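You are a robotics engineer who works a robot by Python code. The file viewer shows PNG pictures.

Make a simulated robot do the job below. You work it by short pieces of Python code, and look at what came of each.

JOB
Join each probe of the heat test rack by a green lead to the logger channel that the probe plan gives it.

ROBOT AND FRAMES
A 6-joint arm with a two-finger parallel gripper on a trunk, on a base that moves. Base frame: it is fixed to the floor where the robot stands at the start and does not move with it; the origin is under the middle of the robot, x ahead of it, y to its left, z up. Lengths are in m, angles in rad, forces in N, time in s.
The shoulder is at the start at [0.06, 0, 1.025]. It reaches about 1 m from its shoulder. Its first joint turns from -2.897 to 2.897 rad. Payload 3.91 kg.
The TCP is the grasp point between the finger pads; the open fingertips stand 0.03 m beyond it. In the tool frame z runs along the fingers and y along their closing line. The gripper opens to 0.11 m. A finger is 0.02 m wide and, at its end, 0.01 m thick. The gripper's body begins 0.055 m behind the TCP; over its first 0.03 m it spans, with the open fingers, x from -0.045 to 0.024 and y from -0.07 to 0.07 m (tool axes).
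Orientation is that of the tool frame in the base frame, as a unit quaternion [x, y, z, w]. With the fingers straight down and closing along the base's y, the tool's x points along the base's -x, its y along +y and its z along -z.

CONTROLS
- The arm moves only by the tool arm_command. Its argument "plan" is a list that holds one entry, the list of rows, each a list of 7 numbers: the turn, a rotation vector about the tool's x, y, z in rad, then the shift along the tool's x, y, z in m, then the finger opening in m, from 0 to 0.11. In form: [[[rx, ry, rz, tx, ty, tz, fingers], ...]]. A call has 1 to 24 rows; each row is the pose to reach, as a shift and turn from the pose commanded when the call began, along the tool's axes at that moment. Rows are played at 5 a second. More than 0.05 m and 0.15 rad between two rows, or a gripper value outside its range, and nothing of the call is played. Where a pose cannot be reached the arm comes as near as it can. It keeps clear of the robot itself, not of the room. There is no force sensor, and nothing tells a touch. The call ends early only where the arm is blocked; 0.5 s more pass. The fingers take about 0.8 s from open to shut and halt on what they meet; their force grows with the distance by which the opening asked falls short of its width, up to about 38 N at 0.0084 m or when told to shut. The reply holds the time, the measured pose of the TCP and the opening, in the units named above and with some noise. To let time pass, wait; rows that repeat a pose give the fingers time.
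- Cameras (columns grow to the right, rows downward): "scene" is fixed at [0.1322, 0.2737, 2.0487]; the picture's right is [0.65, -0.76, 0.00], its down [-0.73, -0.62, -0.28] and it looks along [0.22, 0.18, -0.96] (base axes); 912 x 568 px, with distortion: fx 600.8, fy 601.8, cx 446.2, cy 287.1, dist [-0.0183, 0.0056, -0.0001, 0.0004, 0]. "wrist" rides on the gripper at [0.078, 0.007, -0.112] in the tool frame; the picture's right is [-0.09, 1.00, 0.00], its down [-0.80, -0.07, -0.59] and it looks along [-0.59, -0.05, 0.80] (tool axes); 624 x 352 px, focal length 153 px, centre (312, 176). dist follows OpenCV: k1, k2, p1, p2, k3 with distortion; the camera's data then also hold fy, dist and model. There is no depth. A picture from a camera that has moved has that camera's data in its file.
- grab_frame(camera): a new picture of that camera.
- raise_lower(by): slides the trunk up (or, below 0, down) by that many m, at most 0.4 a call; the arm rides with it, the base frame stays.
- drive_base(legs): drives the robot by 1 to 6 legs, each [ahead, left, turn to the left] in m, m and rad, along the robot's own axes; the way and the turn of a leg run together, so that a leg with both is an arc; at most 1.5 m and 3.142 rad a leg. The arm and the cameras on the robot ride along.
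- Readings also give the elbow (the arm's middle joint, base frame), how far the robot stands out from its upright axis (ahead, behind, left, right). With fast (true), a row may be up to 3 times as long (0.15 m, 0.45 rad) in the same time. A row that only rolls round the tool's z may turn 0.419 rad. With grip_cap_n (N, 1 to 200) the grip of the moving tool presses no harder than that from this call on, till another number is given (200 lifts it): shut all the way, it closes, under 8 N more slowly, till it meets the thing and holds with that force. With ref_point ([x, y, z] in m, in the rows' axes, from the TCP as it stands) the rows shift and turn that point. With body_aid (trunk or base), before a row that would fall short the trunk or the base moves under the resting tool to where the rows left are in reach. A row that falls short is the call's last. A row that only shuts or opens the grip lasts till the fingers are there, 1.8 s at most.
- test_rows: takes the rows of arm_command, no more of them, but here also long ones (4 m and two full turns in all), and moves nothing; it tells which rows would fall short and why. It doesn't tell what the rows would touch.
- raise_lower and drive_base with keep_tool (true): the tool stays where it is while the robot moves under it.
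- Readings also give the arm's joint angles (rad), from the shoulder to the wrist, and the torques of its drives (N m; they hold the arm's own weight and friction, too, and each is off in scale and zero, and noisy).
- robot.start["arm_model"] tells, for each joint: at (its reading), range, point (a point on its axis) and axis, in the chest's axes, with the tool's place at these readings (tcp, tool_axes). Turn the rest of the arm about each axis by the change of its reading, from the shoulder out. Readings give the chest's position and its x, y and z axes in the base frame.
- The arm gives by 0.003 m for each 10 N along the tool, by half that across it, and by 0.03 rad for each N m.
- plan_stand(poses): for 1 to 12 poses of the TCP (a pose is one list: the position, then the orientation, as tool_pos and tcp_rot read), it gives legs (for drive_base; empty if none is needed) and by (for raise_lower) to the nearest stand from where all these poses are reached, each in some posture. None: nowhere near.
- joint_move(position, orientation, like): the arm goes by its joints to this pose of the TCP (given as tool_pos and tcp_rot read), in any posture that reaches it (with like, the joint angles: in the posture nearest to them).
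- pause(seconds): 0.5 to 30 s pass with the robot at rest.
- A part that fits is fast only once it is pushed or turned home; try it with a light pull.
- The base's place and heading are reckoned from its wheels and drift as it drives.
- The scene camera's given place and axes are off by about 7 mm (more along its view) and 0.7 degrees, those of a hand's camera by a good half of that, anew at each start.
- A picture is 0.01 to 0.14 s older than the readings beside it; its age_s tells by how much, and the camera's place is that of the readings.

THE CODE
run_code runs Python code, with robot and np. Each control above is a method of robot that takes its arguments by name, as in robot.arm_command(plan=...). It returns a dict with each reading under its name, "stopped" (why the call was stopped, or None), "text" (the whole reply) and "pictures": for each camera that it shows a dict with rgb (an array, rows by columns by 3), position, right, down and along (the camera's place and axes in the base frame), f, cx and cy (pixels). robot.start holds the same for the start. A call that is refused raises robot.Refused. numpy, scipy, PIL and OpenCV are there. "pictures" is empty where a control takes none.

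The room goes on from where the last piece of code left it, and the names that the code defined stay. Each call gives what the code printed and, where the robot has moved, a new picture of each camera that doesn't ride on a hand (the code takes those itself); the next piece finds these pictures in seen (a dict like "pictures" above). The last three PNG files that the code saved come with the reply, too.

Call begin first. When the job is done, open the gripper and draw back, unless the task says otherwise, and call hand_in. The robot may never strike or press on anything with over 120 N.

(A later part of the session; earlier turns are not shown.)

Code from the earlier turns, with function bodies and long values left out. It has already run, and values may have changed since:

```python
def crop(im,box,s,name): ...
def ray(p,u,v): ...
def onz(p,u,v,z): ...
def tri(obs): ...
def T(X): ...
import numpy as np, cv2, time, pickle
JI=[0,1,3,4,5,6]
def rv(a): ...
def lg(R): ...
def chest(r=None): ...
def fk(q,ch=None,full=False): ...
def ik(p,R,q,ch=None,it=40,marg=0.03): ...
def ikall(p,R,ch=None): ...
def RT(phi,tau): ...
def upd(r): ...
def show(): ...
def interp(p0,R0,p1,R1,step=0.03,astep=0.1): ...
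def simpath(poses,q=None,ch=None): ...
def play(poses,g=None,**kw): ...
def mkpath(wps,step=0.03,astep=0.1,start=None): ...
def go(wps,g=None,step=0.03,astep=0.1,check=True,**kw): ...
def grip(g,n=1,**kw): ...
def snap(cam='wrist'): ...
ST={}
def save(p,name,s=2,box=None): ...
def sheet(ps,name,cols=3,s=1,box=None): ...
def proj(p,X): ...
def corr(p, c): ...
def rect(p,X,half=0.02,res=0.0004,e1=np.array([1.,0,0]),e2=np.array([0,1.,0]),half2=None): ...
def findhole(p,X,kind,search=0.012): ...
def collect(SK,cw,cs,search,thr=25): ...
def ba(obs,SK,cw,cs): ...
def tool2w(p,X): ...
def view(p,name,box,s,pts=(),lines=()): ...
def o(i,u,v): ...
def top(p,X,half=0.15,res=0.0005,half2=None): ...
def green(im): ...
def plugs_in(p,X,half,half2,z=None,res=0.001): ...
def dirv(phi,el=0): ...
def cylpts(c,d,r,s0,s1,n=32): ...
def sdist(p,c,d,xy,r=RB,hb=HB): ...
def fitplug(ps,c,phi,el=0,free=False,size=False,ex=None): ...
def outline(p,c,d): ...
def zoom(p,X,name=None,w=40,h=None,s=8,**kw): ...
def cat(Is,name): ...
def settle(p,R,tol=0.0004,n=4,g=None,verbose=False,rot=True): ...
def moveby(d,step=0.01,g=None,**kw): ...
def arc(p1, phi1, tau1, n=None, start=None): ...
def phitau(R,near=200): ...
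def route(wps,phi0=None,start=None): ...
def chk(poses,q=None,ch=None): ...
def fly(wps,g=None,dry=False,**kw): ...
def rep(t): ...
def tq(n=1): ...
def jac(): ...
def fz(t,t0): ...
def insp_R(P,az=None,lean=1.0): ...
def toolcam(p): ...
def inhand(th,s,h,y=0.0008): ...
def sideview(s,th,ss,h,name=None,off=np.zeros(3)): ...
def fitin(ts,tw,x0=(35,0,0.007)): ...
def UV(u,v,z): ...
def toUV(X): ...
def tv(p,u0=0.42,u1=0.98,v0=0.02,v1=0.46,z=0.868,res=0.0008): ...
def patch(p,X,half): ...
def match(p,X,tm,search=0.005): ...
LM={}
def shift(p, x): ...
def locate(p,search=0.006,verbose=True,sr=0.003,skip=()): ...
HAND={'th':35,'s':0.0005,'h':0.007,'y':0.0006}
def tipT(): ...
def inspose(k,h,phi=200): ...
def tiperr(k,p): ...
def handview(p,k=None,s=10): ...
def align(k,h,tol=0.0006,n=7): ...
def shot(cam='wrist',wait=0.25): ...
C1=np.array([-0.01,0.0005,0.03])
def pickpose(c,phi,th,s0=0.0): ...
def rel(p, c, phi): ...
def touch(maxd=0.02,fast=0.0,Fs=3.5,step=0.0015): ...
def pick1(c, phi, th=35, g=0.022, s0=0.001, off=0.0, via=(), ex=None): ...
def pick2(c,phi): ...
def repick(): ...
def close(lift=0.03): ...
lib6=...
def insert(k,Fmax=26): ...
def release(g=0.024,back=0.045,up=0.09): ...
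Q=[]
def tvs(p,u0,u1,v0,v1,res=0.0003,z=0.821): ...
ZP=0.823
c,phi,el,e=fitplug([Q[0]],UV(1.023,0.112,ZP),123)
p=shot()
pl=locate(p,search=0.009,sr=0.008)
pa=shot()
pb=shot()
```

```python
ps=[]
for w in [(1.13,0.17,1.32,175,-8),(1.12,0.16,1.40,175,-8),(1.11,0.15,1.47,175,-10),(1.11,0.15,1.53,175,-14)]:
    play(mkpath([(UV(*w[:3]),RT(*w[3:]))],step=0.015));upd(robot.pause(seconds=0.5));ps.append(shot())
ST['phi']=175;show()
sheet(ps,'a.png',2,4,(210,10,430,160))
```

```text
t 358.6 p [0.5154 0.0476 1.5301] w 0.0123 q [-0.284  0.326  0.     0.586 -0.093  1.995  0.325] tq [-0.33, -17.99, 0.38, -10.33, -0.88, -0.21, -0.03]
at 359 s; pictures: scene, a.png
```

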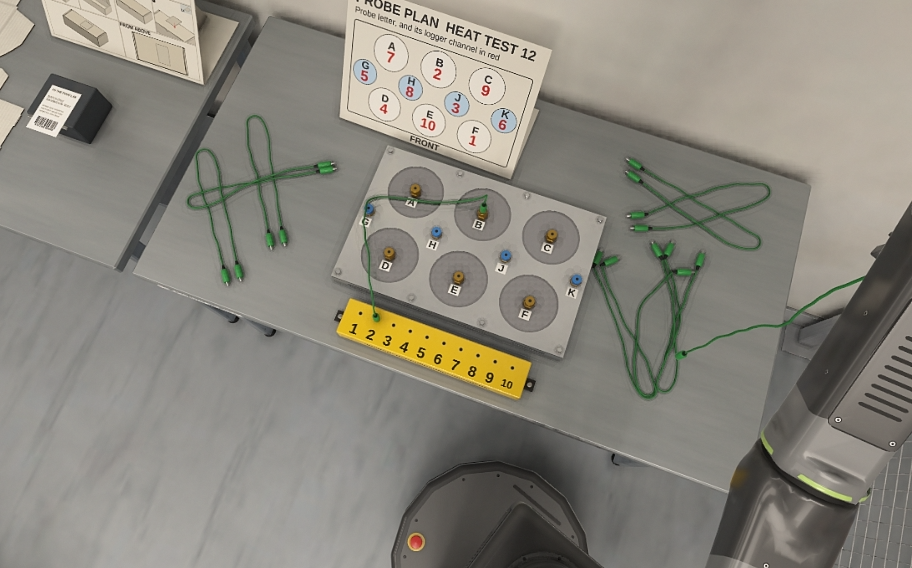

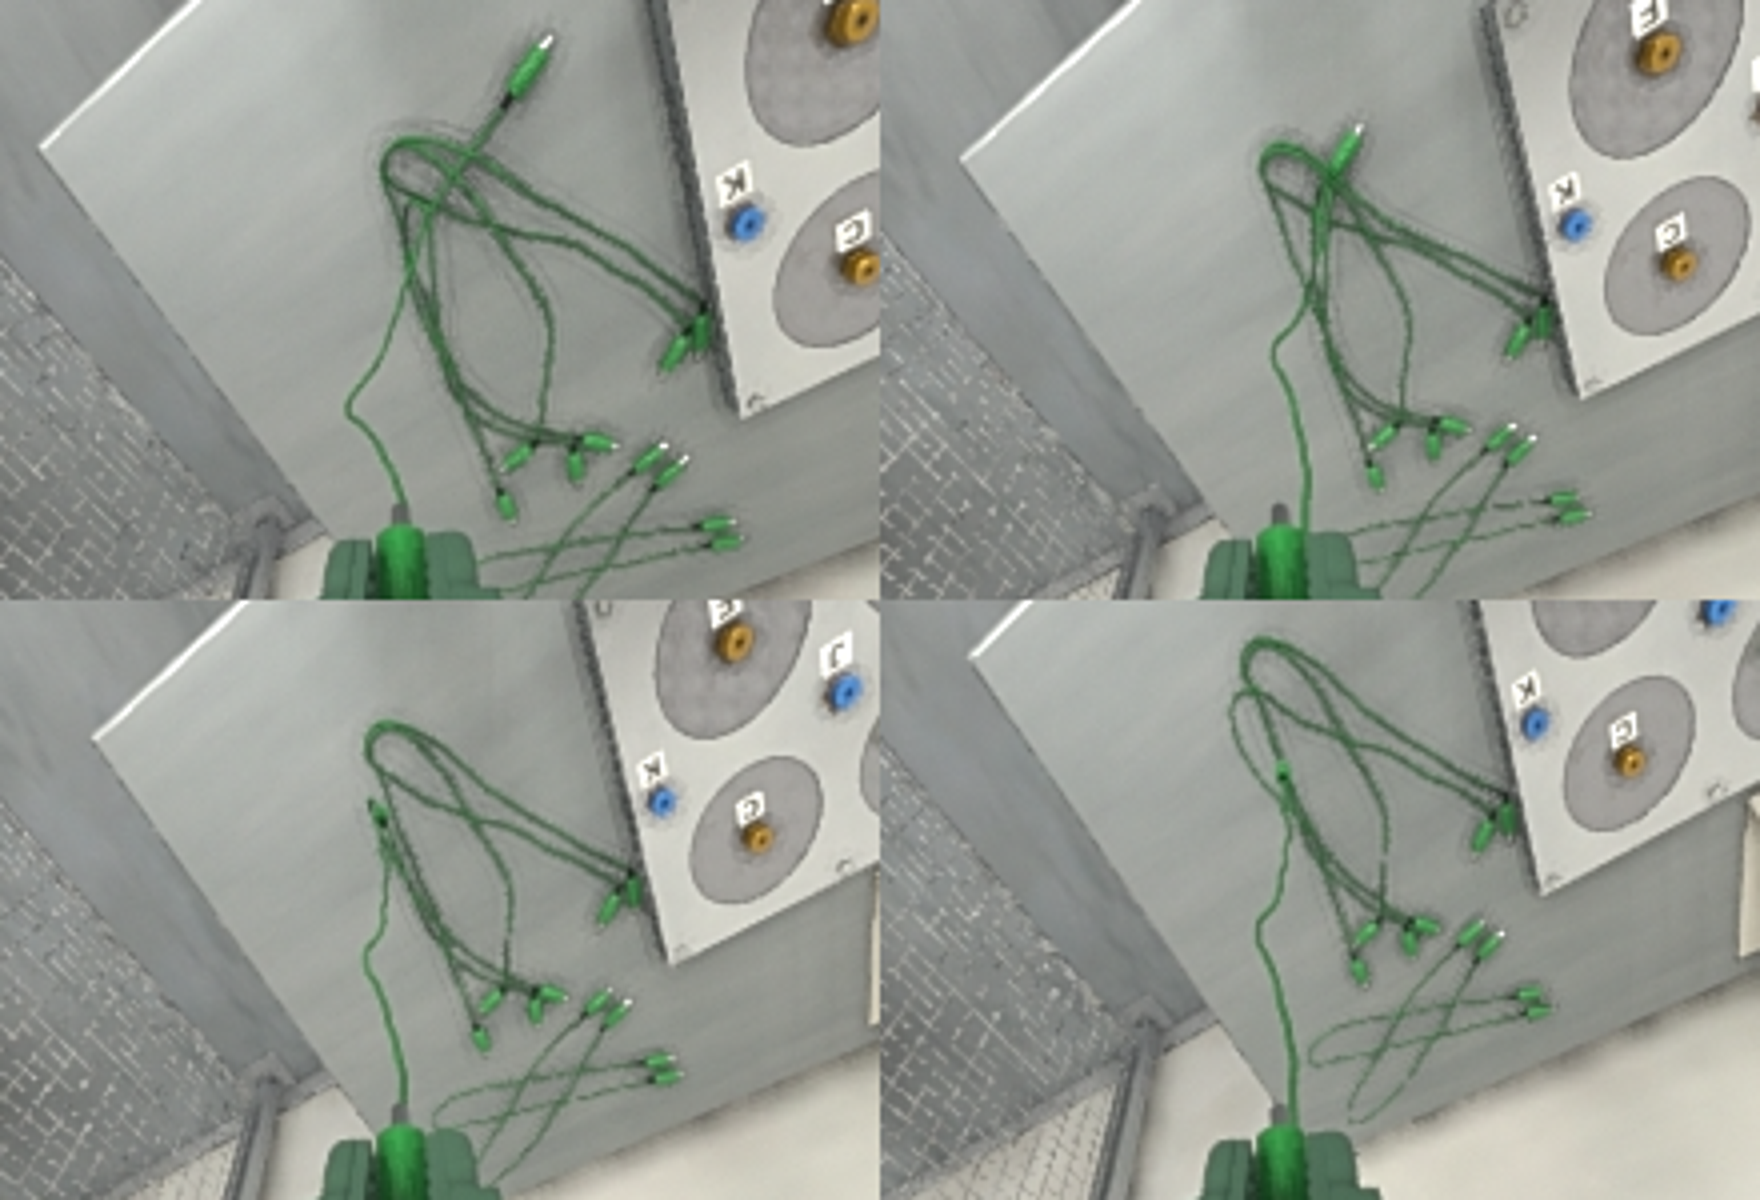

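```python
s=shot('scene');X,e=tri([(ps[-1],310.3,52.6),(s,681,355)]);print(toUV(X),e,toUV(ST['p']))
def slow(ws,step=0.015,cam=None):
    out=[]
    for w in ws:
        P=mkpath([(UV(*w[:3]),RT(*w[3:]))],step=step,astep=0.06);qs,e,j=simpath(P)
        if e>2e-3 or j>0.5: raise RuntimeError(f'infeasible {w} {e} {j} {qs[-1]}')
        play(P);ST['phi']=w[3]
        if cam: out.append(shot(cam))
    return out
ST['pc']=ST['pc'].copy()
play(mkpath([(UV(1.16,0.10,1.49),RT(190,-20))],step=0.015))
slow([(1.25,0.075,1.46,200,-20)]);upd(robot.pause(seconds=2));ps=[shot('scene')]
ps+=slow([(1.24,0.075,1.42,200,-20),(1.17,0.07,1.385,205,-20),(1.06,0.06,1.33,210,-25),(0.94,0.05,1.25,215,-30),(0.84,0.05,1.16,215,-35)],cam='scene')
sheet([tv(p,0.8,1.38,-0.06,0.26,0.822,0.001) for p in ps],'a.png',3,1)
```

```text
[1.1157 0.1929 0.9421] [0.0005203682358417347, 0.0005203682358416955] [1.1091 0.1503 1.5301]
SHORT time_s: 372.4
tool_pos: [0.4255, 0.0358, 1.3481]
tcp_rot: [-0.241, 0.949, 0.053, 0.198]
width: 0.0123
joint angles: [-0.202, -0.063, 0.0, 1.504, 0.127, 1.306, -0.304]
joint torques: [0.27, -6.46, 0.22, -12.57, -0.78, -0.18, -0.11]
elbow: [-0.0178, -0.0158, 1.5462]
out of reach, approached as far as the arm can: row 7 (row 7: the arm would meet the robot's body; short by 0.008 m and 0.0 rad)
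joints allow a turn about the tool's z of: [3.316, -2.618]
trunk travel left (down, up): [-0.535, 0.005]
robot x, y, heading: [-0.0015, -0.0011, 0.011]
stands out: [0.453, 0.28, 0.28, 0.28]
chest position:  goal [0.4139 0.0638 1.33  ]
Traceback (most recent call last):
  File "code54", line 14, in <module>
    ps+=slow([(1.24,0.075,1.42,200,-20),(1.17,0.07,1.385,205,-20),(1.06,0.06,1.33,210,-25),(0.94,0.05,1.25,215,-30),(0.84,0.05,1.16,215,-35)],cam='scene')
        ~~~~^^^^^^^^^^^^^^^^^^^^^^^^^^^^^^^^^^^^^^^^^^^^^^^^^^^^^^^^^^^^^^^^^^^^^^^^^^^^^^^^^^^^^^^^^^^^^^^^^^^^^^^^^^^^^^^^^^^^^^^^^^^^^^^^^^^^^^^^^^^^^^
  File "code54", line 8, in slow
    play(P);ST['phi']=w[3]
    ~~~~^^^
RuntimeError: stopped
at 372 s; pictures: scene
```

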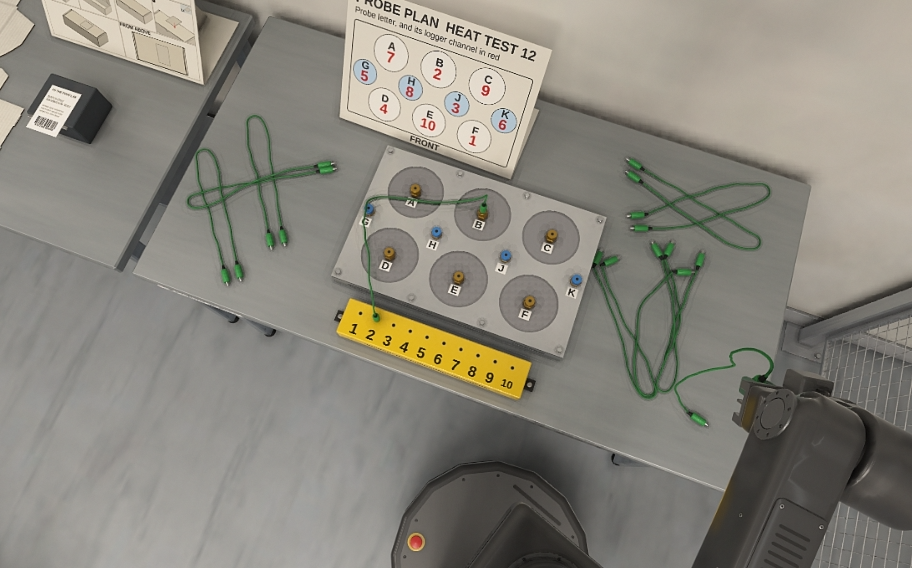

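```python
def test(poses,verbose=False):
    idx=sorted(set(np.linspace(0,len(poses)-1,min(24,len(poses))).round().astype(int)));pc,Rc=ST['pc'],ST['Rc']
    r=robot.test_rows(plan=[[[*map(float,lg(Rc.T@poses[i][1])),*map(float,Rc.T@(poses[i][0]-pc)),float(ST['g'])] for i in idx]])
    if verbose: print(r['text'])
    return r
pI,RI=inspose(8,0.012)
P=mkpath([(UV(1.04,0.08,1.31),RT(210,-12)),(UV(0.92,0.07,1.23),RT(215,-15)),(UV(0.80,0.06,1.12),RT(215,-25)),(pI+[0,0,0.08],RI),(pI,RI)],step=0.02)
chk(P);print(simpath(P)[0][:,1].min());r=test(P,True);print({k:v for k,v in r.items() if k!='text'})
r=test(mkpath([(UV(0.98,0.0,1.3),RT(210,-35))]),True);print({k:v for k,v in r.items() if k!='text'})
```

```text
n=32 e=0.0100 jump=0.35 lowwrist=1.075 qend [-1.    0.86  2.16 -2.38  0.55  2.97] min|q6| 0.31 q5 -2.38 0.09 q7 -0.25 2.97
-0.04011771388843657
every row is in reach
{'stopped': None, 'every row is in reach': '', 'pictures': {}}
would fall short: row 1, 2, 3, 4, 5 (row 1: the arm would meet the robot's body; short by 0.027 m and 0.035 rad; another posture of the arm reaches the last pose; with body_aid the robot looks for a place from which the rows are in reach)
{'stopped': None, 'would fall short': "row 1, 2, 3, 4, 5 (row 1: the arm would meet the robot's body; short by 0.027 m and 0.035 rad; another posture of the arm reaches the last pose; with body_aid the robot looks for a place from which the rows are in reach)", 'pictures': {}}
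at 376 s; pictures: scene
```

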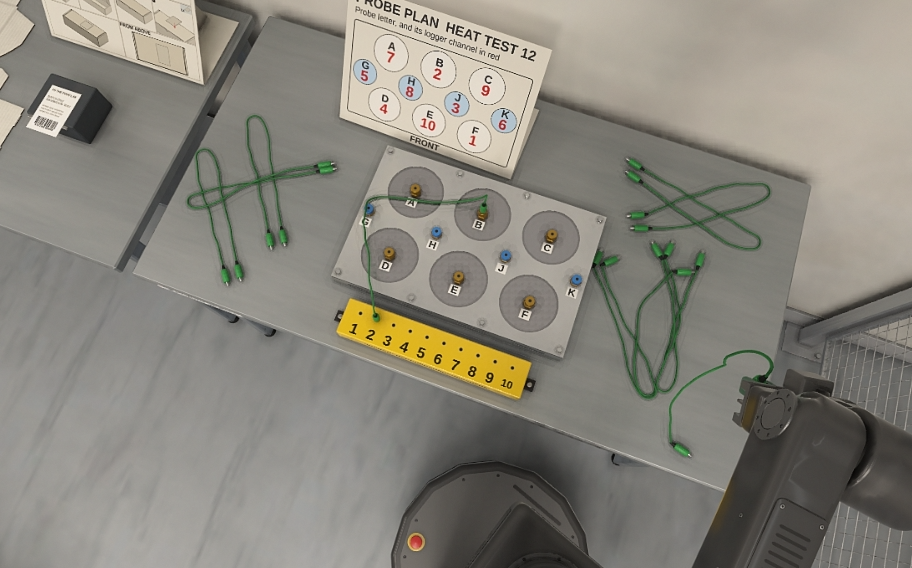

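```python
slow([(1.09,0.22,1.385,210,-15)]);s=shot('scene');save(tv(s,0.8,1.38,-0.06,0.36,0.822,0.001),'a.png',1.5)
ch0=chest()
for k in (1,3,5,8,10):
    for dz in (0,-0.1,-0.2,-0.3):
        q,e=ik(*inspose(k,0.0),[-0.9,0.6,0,2,-0.5,0.6,1],(ch0[0]+[0,0,dz],ch0[1]));print(k,dz,q[JI].round(2),round(e,3))
```

```text
1 0 [-1.51  1.06  1.55 -1.21  0.62  2.22] 0.0
1 -0.1 [-1.54  0.88  1.53 -0.98  0.73  1.94] 0.0
1 -0.2 [-1.55  0.72  1.45 -0.8   0.89  1.7 ] 0.0
1 -0.3 [-1.56  0.61  1.31 -0.68  1.08  1.5 ] 0.0
3 0 [-1.41  0.99  1.77 -1.52  0.55  2.47] 0.0
3 -0.1 [-1.46  0.78  1.76 -1.15  0.62  2.09] 0.0
3 -0.2 [-1.49  0.61  1.67 -0.88  0.78  1.76] 0.0
3 -0.3 [-1.51  0.48  1.52 -0.71  0.99  1.52] 0.0
5 0 [-1.27  0.94  1.95 -1.88  0.52  2.74] 0.0
5 -0.1 [-1.35  0.7   1.96 -1.4   0.53  2.27] 0.0
5 -0.2 [-1.41  0.5   1.86 -0.97  0.68  1.81] 0.0
5 -0.3 [-1.44  0.35  1.71 -0.73  0.9   1.5 ] 0.0
8 0 [-0.99  0.9   2.15 -2.41  0.57  2.97] 0.021
8 -0.1 [-1.07  0.6   2.2  -1.93  0.43  2.58] 0.0
8 -0.2 [-1.22  0.34  2.11 -1.14  0.53  1.84] 0.0
8 -0.3 [-1.28  0.16  1.93 -0.74  0.79  1.4 ] 0.0
10 0 [-0.75  0.89  2.25 -2.74  0.63  2.97] 0.051
10 -0.1 [-0.8   0.55  2.29 -2.38  0.38  2.79] 0.0
10 -0.2 [-1.03  0.25  2.24 -1.28  0.4   1.83] 0.0
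10 -0.3 [-1.14  0.05  2.03 -0.71  0.71  1.26] 0.0
at 379 s; pictures: scene, a.png
```

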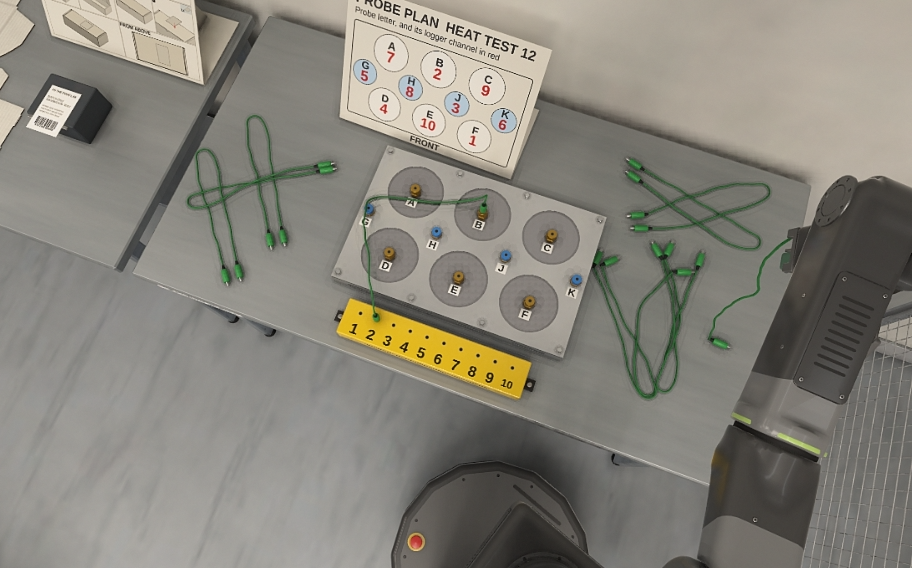

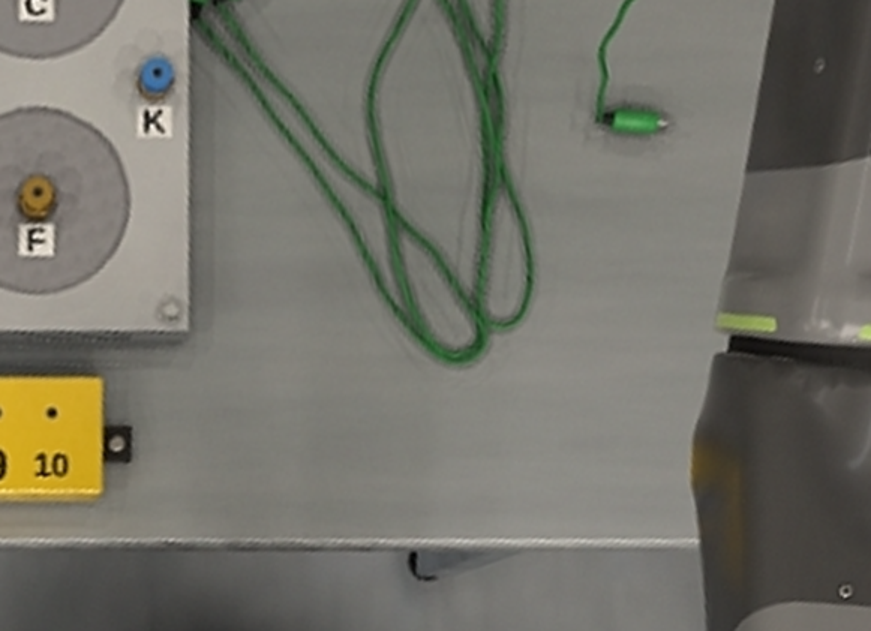

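```python
def trunk(z):
    by=z-ST['r']['chest position'][2]
    if abs(by)<0.01: return
    r=upd(robot.raise_lower(by=float(by),keep_tool=True));ST['pc'],ST['Rc']=ST['p'].copy(),ST['R'].copy();print('trunk',r['chest position'][2],'q',ST['q'][JI])
def safe(P):
    qs,e,j=simpath(P)
    if e>2e-3 or j>0.6: raise RuntimeError(f'infeasible {e} {j} {qs[-1]}')
    r=test(P)
    if 'every row is in reach' not in r: raise RuntimeError(r['text'])
def slow(ws,step=0.015,cam=None):
    out=[]
    for w in ws:
        P=mkpath([(UV(*w[:3]),RT(*w[3:]))],step=step,astep=0.06);safe(P);play(P);ST['phi']=w[3]
        if cam: out.append(shot(cam))
    return out
def fly(wps,g=None,dry=False,**kw):
    poses,f=route(wps)
    if dry: print(test(poses)['text']);return chk(poses)
    safe(poses);play(poses,g,**kw);ST['phi']=f
ps=slow([(0.97,0.17,1.29,215,-15),(0.86,0.12,1.16,215,-20),(0.78,0.09,1.03,210,-20)],cam='scene')
trunk(0.92)
fly([(pI+[0,0,0.06],200,-HAND['th']),(pI,200,-HAND['th'])]);ps.append(shot('scene'))
sheet([tv(p,0.7,1.38,-0.04,0.4,0.822,0.001) for p in ps],'a.png',2,1)
p=locate(shot());print(tiperr(8,p)[1]);cat([handview(p,8,6),view(p,None,(162,20,462,200),2.3)],'c.png')
```

```text
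trunk 0.9192 q [-1.089  0.199  1.635 -0.218  1.019  0.656]
  loc n=17/18 med=0.08 corr(mm) [-0.4  0.1 -0.5] rot [-2.3  8.5  1.9] sd [0.08 0.05 0.08]
[ 0.0227  0.7377 12.2327]
at 396 s; pictures: scene, a.png, c.png
```

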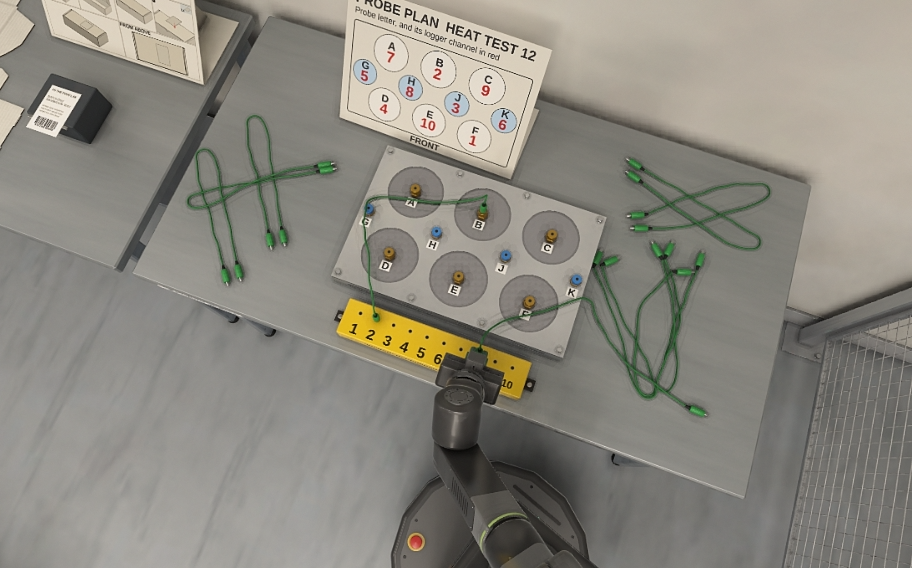

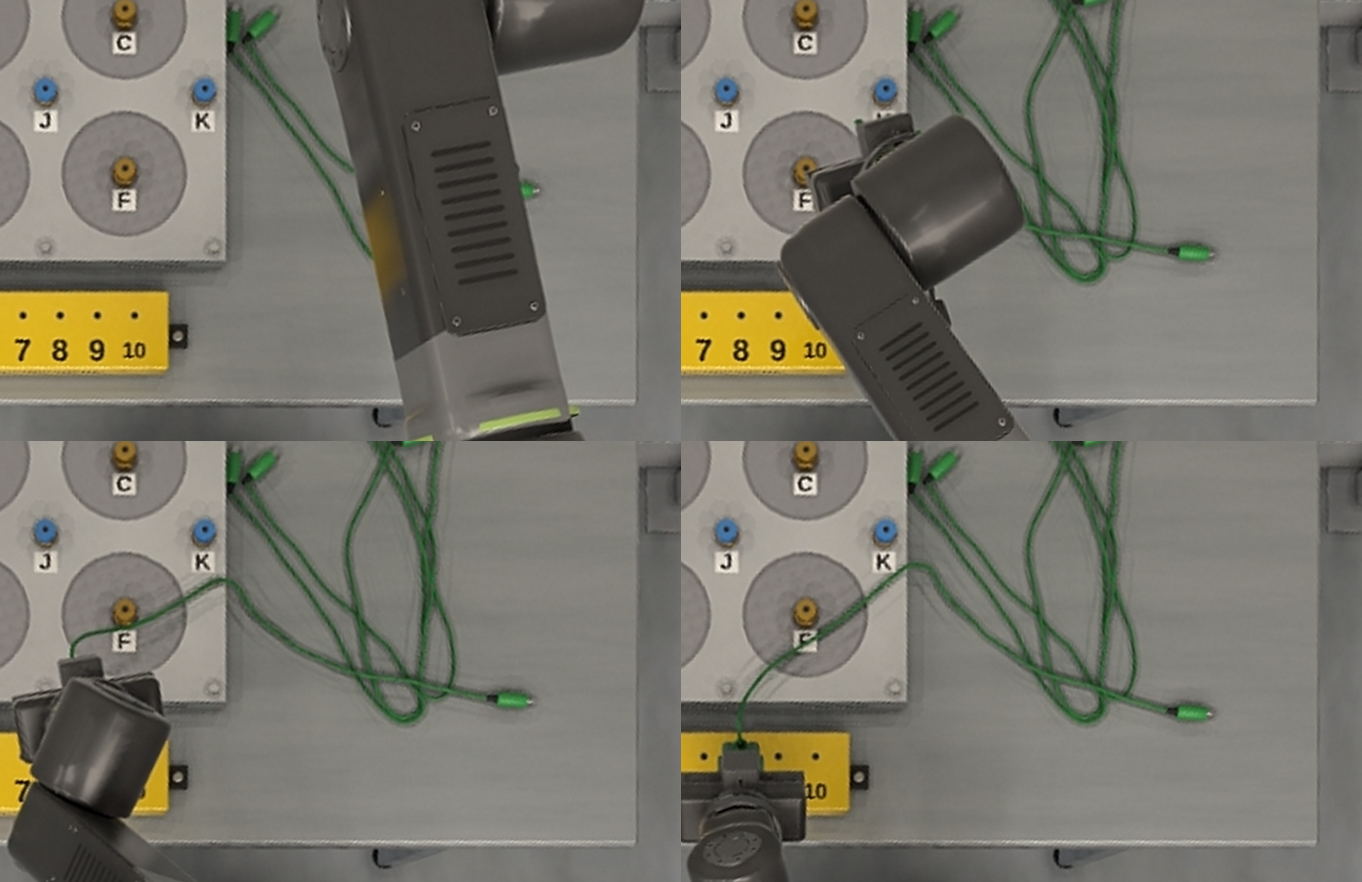

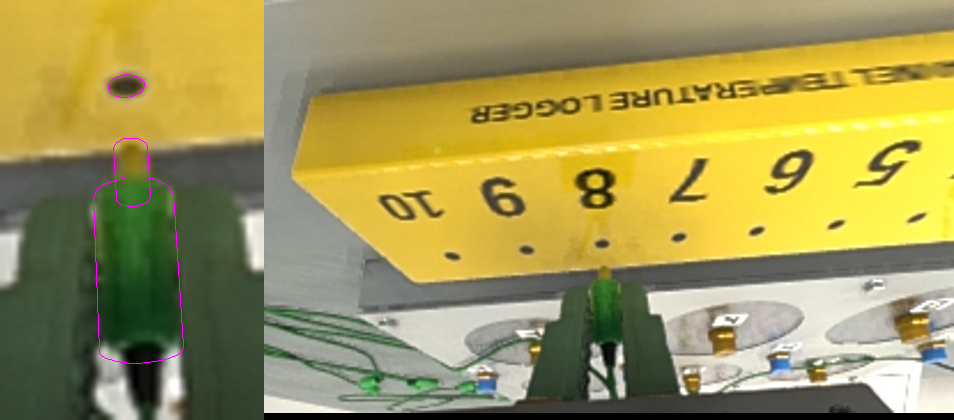

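```python
for k in range(1,11): LM[k]=(np.array([*LM[k][0][:2],0.8606]),LM[k][1])
insert(8);release()
s=shot('scene');print(plugs_in(s,UV(1.21,0.13,0),0.08,0.08))
```

```text
loc n=18/18 med=0.09 corr(mm) [-1.  -0.1 -0.7] rot [ 1.  -0.9  1.8] sd [0.08 0.05 0.08]
  align [ 0.   0.6 12.2]
  align [-0.2  0.6  3.8]
  align [ 0.2 -0.3  3.5]
  push [(-0.3, -0.2, 1.0, 0.2), (-0.0, -0.2, -0.3, -0.0), (0.0, -0.2, -1.8, 2.3), (0.0, -0.2, -2.7, 5.6), (-0.0, -0.2, -3.9, 6.1), (-0.0, -0.2, -4.6, 11.0), (-0.0, -0.3, -7.3, 7.1), (0.0, -0.4, -8.7, 9.5), (0.0, -0.4, -8.8, 14.3)]
  pull [5.3, -2.0, -1.6, -4.0] tip [-0.  -0.4 -8.7]
[(array([ 0.5285, -0.0545,  0.823 ]), np.float64(-73.94586679480433), np.float64(382.0))]
at 416 s; pictures: scene, c.png, b.png
```

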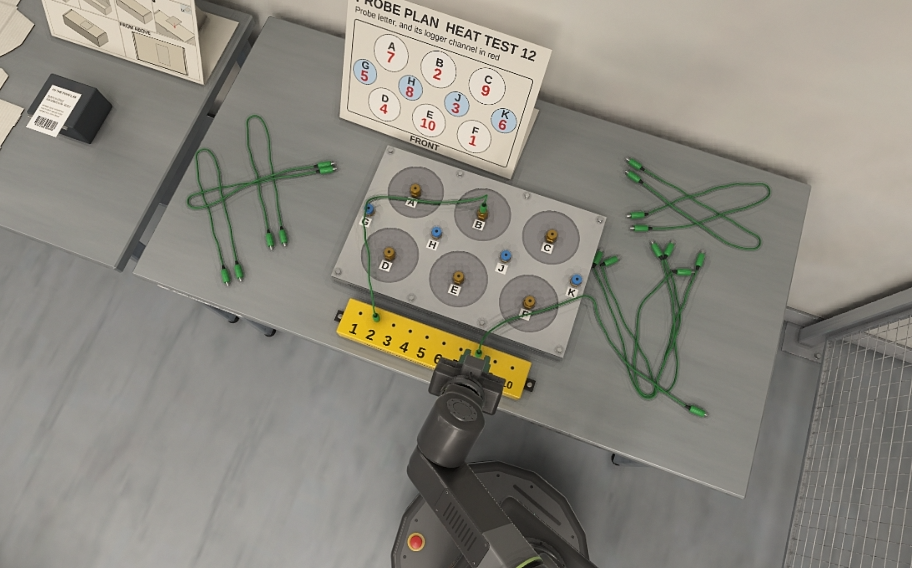

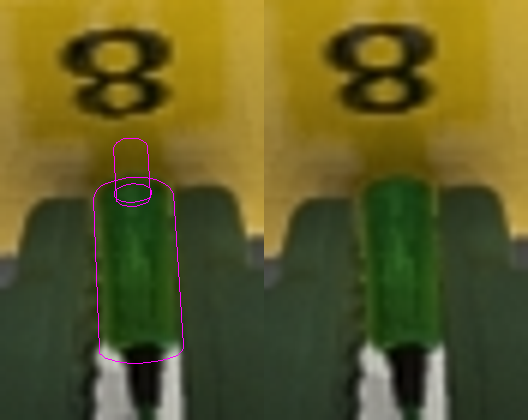

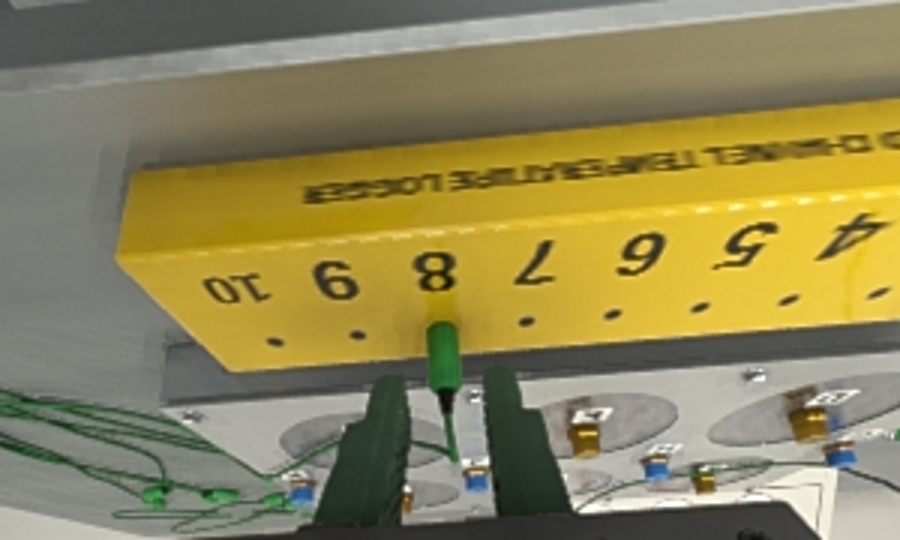

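```python
lib6=lib6.replace("e[2]<-8.8 and F>14","e[2]<-8.0 and F>15");open('lib6.py','w').write(lib6);exec(lib6)
fly([(UV(0.80,0.12,1.10),210,-10)]);trunk(1.06)
ZP=0.825
c,phi,_,e=fitplug([s],[0.5285,-0.0545,0.823],-74);print(c,phi);c[2]=ZP
pick1(c,phi+360,th=37,via=[(UV(1.12,0.16,1.05),270,15)])
```

```text
trunk 1.061 q [-0.965  0.368  1.595 -0.084  1.023  0.473]
[ 0.5283 -0.0544  0.823 ] -75.67644825002152
  seen [ 0.5282 -0.0521  0.825 ] 284.2 rms 0.1 moved [-0.1  2.3  0. ]
  touch [0.2, 0.5, 0.0, 0.2, 1.9, 8.7] c1z 0.8204
  at touch: along,side,up [ 1.4 -0.1  7.8] dphi 0.8 rms 0.12
at 434 s; pictures: scene, a.png
```

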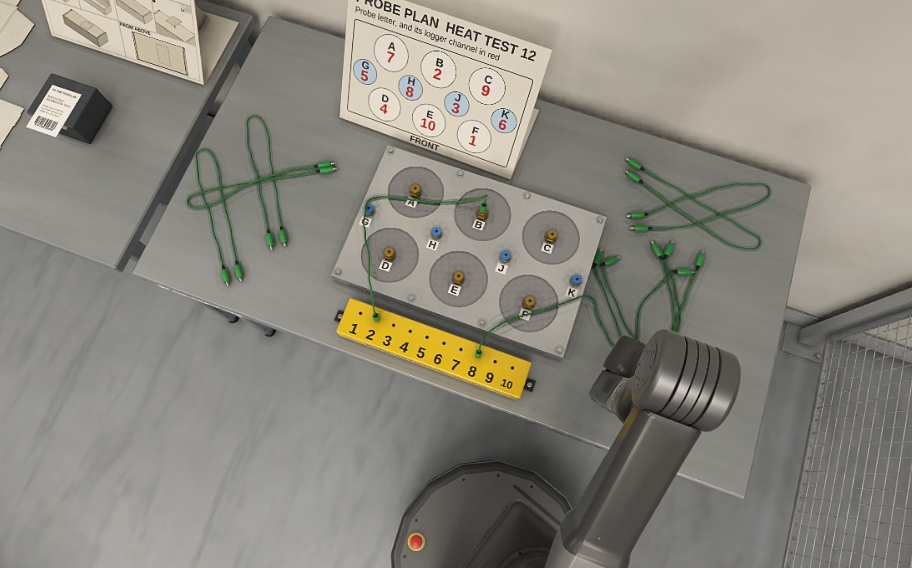

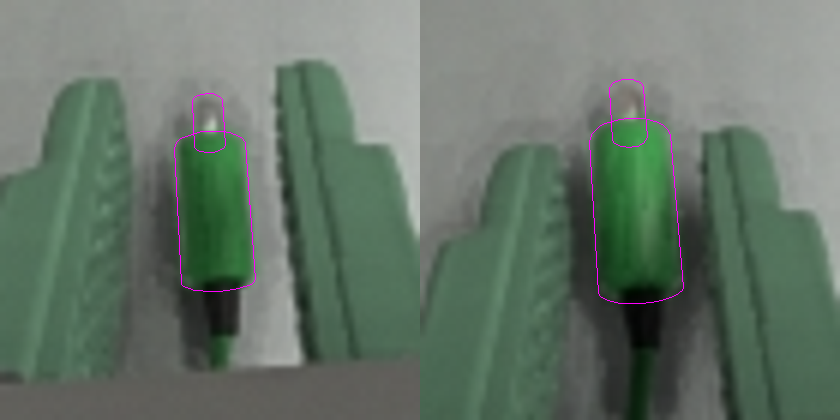

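```python
close();pI,RI=inspose('H',0.012)
fly([(UV(1.15,0.15,0.97),None,35),(UV(1.0,0.17,1.15),250,-5),(UV(0.80,0.18,1.26),215,-25),(UV(0.66,0.22,1.17),205,-33),(pI+[0,0,0.08],200,-HAND['th']),(pI,200,-HAND['th'])])
p=locate(shot());print(tiperr('H',p)[1]);cat([handview(p,'H',6),view(p,None,(112,10,512,200),2.3)],'c.png')
```

```text
width 0.0122 0.0122 {'th': np.float64(37.03733089069702), 's': np.float64(0.0014288149959877608), 'h': 0.0078, 'y': 0.0005}
  loc n=9/10 med=0.05 corr(mm) [0.3 1.2 0.6] rot [-0.8  0.8  0.6] sd [0.04 0.04 0.06]
[-0.6694  0.3719 13.9093]
at 447 s; pictures: scene, b.png, c.png
```

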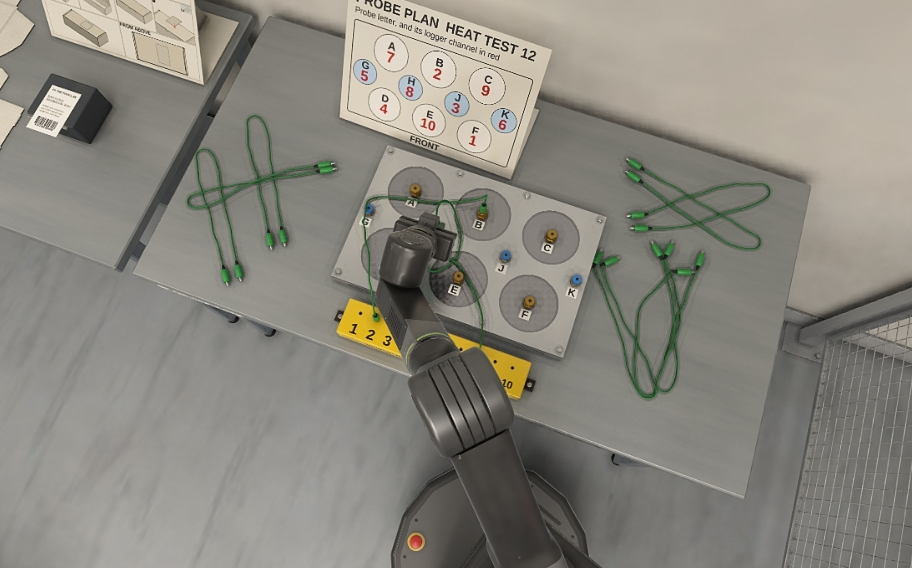

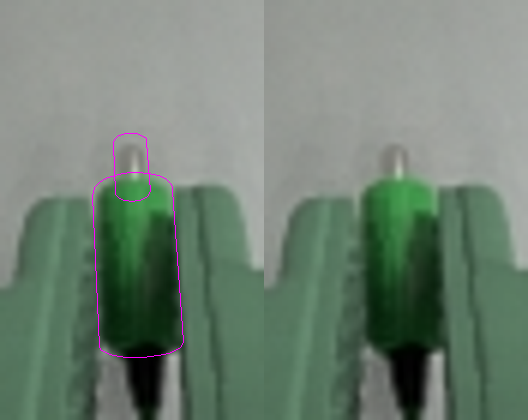

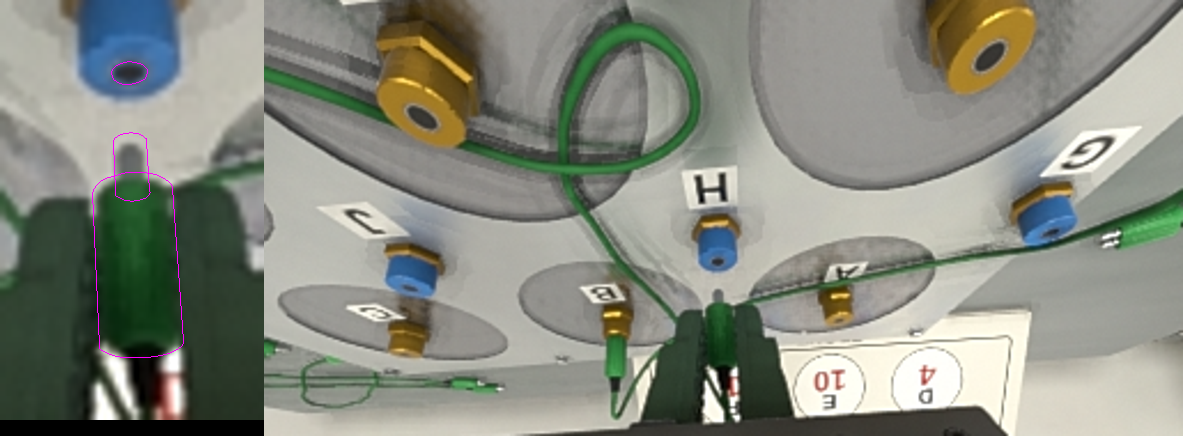

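```python
insert('H');release()
fly([(UV(0.85,0.15,1.12),200,-10),(UV(1.08,0.22,0.95),200,5)],g=0.11)
Q=[shot()];fly([(UV(1.08,0.43,0.93),200,8)]);Q.append(shot())
save(np.vstack([tvs(Q[1],0.91,1.25,0.27,0.48,0.0003),tvs(Q[0],0.91,1.25,0.09,0.27,0.0003)]),'a.png',1)
```

```text
loc n=9/10 med=0.05 corr(mm) [0.3 1.2 0.6] rot [-0.8  0.8  0.6] sd [0.04 0.04 0.06]
  align [-0.7  0.4 13.9]
  align [ 1.  -0.1  3.2]
  align [0.3 1.2 3.4]
  align [0.2 1.1 3.5]
  align [0.2 0.1 3.6]
  push [(-0.3, 0.3, 1.4, -0.4), (0.6, 0.0, -0.6, -0.2), (0.2, -0.6, -1.1, 1.5), (0.1, -0.6, -2.6, 3.7), (0.2, -0.6, -3.5, 7.8), (0.1, -0.6, -4.5, 9.3), (0.1, -0.6, -5.7, 11.8), (0.1, -0.6, -6.1, 14.9), (0.1, -0.6, -9.7, 10.5), (0.1, -0.6, -10.3, 13.1), (0.1, -0.5, -10.3, 18.8)]
  pull [4.7, 3.2, -2.3, -6.5] tip [  0.1  -0.6 -10.2]
at 477 s; pictures: scene, c.png, b.png, a.png
```

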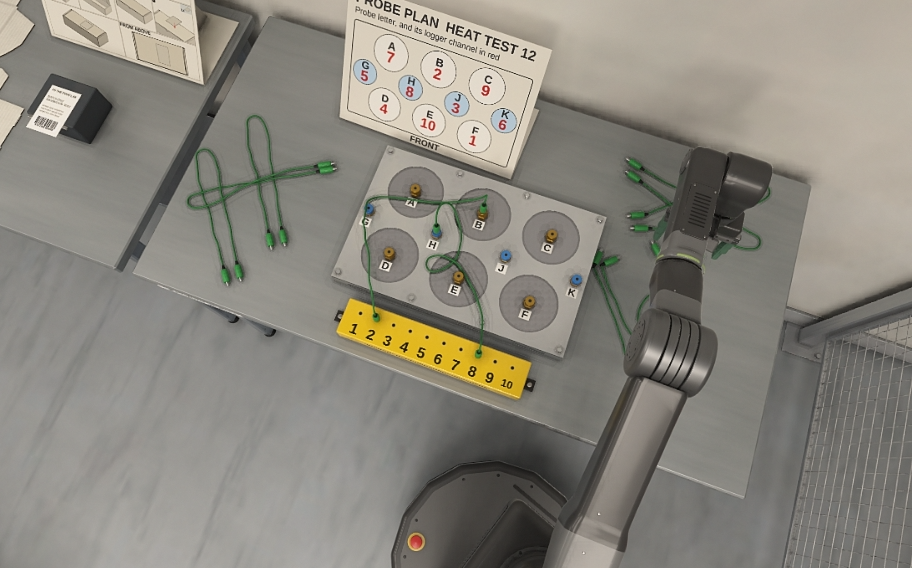

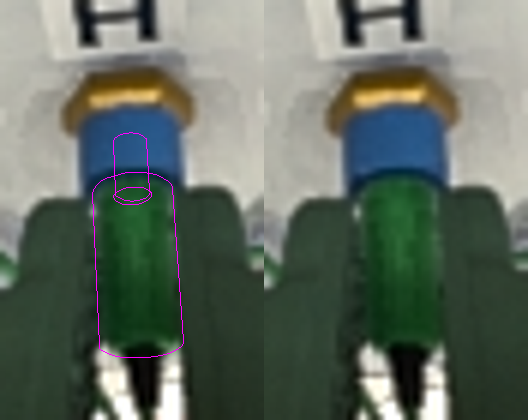

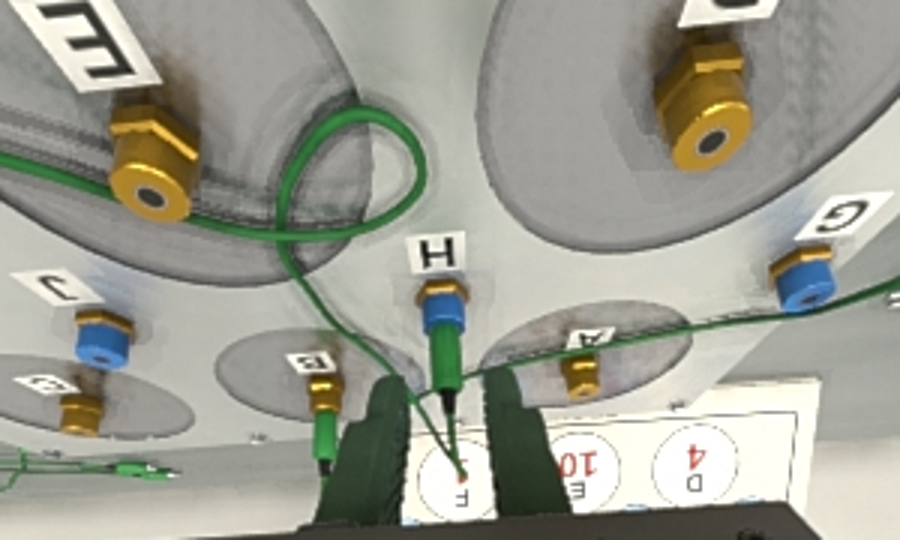

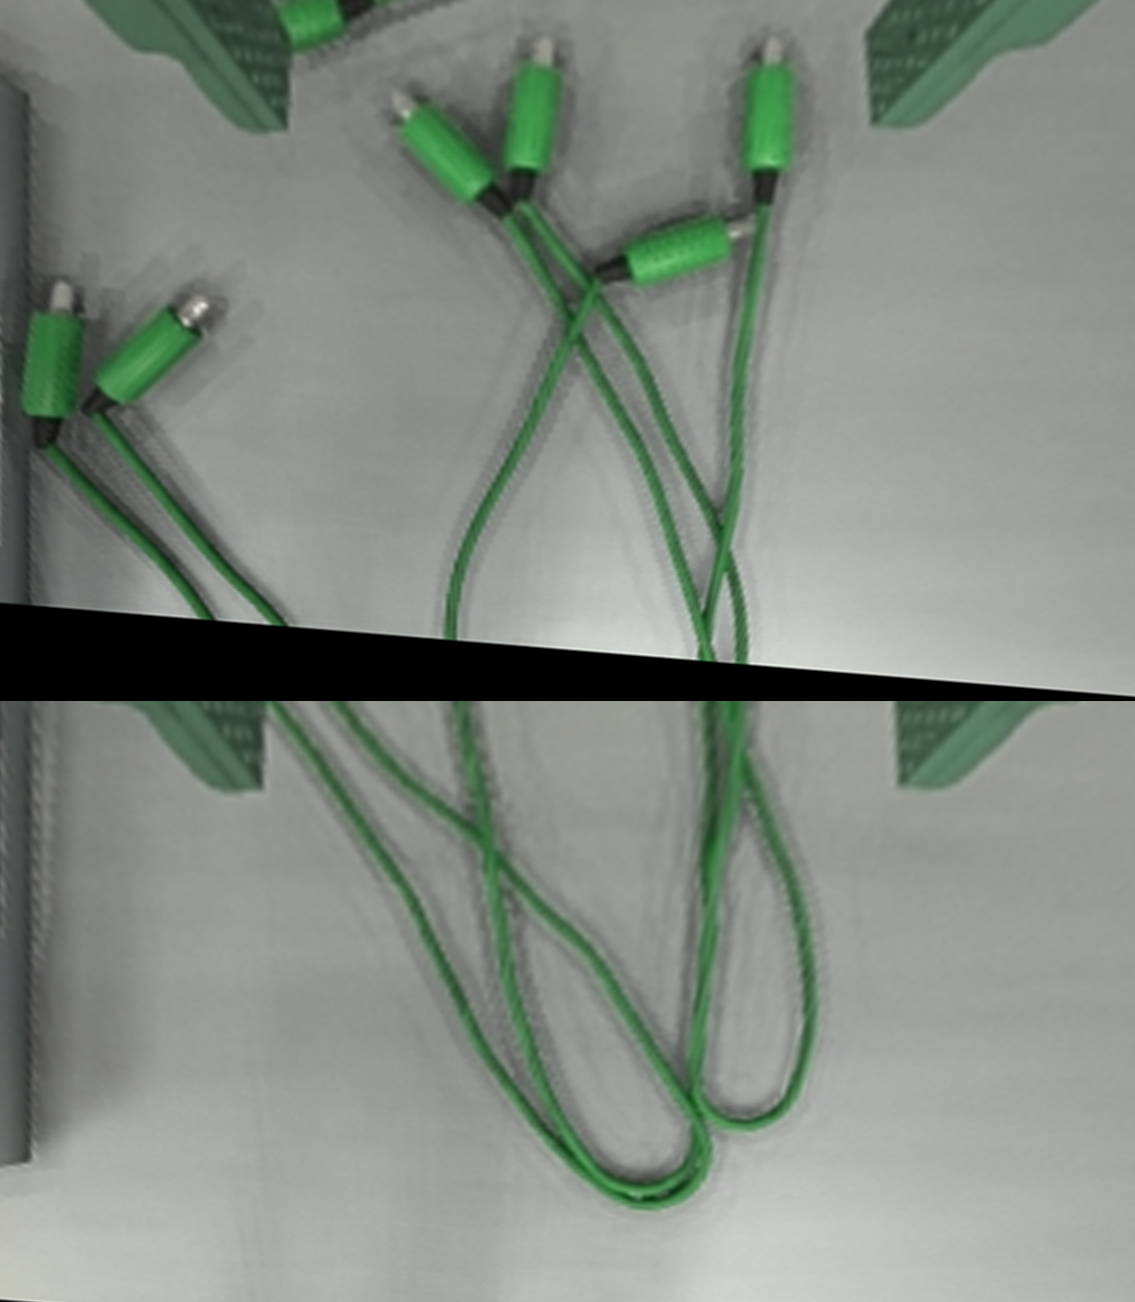

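```python
ZP=0.826
c,phi,el,e=fitplug([Q[1]],UV(1.113,0.405,ZP),305);print(toUV(c),phi,e)
pick1(c,phi,th=37,via=[(UV(1.08,0.36,1.0),270,15)]);close()
```

```text
[1.1122 0.4042 0.826 ] 307.1106452085238 0.05919110283190253
  seen [0.7561 0.1279 0.826 ] 306.7 rms 0.09 moved [ 0.3 -1.2  0. ]
  touch [-0.3, -0.5, 0.1, -0.6, -0.6, -0.6, 2.1, 8.3] c1z 0.8197
  at touch: along,side,up [ 0.4 -0.5  7.8] dphi -0.4 rms 0.1
  width 0.012 0.012 {'th': np.float64(36.69111407908291), 's': np.float64(0.0003969788515655206), 'h': 0.0078, 'y': 0.0005}
at 496 s; pictures: scene, a.png, b.png
```

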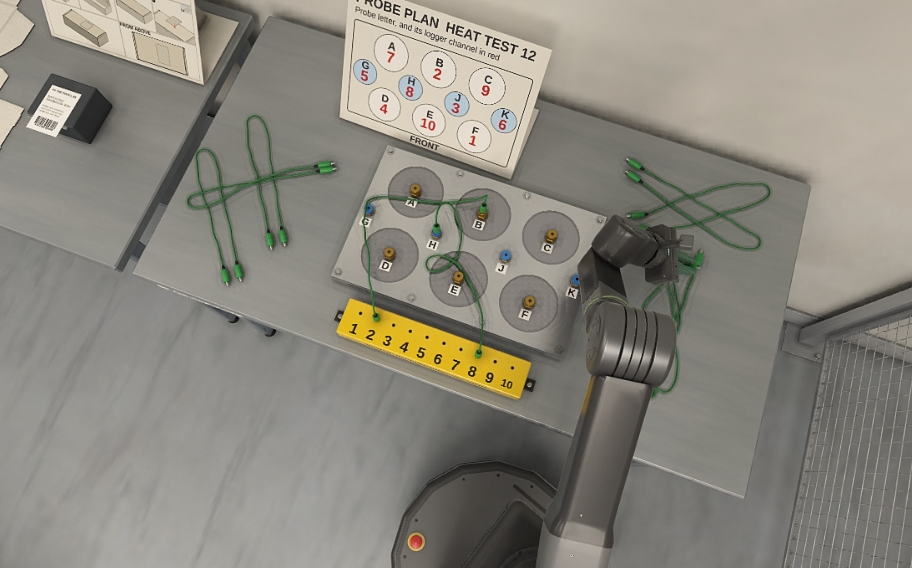

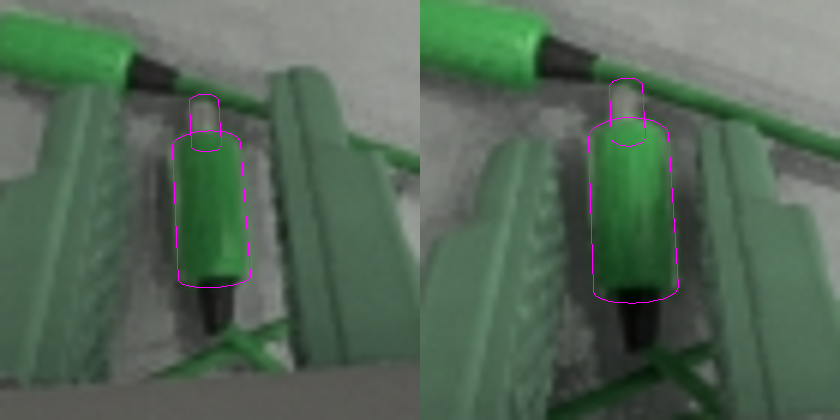

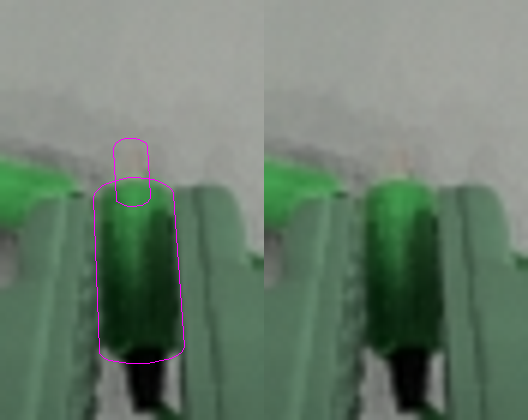

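```python
fly([(UV(1.10,0.33,0.98),290,30),(UV(1.12,0.18,1.10),240,0)]);trunk(1.12)
ps=slow([(1.14,0.17,1.22,215,-5),(1.14,0.19,1.33,205,-8),(1.14,0.20,1.42,200,-10),(1.14,0.20,1.50,200,-16)],cam='wrist')
sheet(ps,'a.png',2,4,(200,10,420,160));show()
```

```text
trunk 1.1173 q [-0.227  0.545  1.487  0.     1.107 -0.82 ]
t 510.1 p [0.5718 0.0355 1.4987] w 0.0124 q [-0.176  0.414  0.     0.538  0.051  1.908 -0.148] tq [-0.35, -20.26, 0.05, -10.3, -0.83, -0.24, -0.02]
at 510 s; pictures: scene, a.png
```

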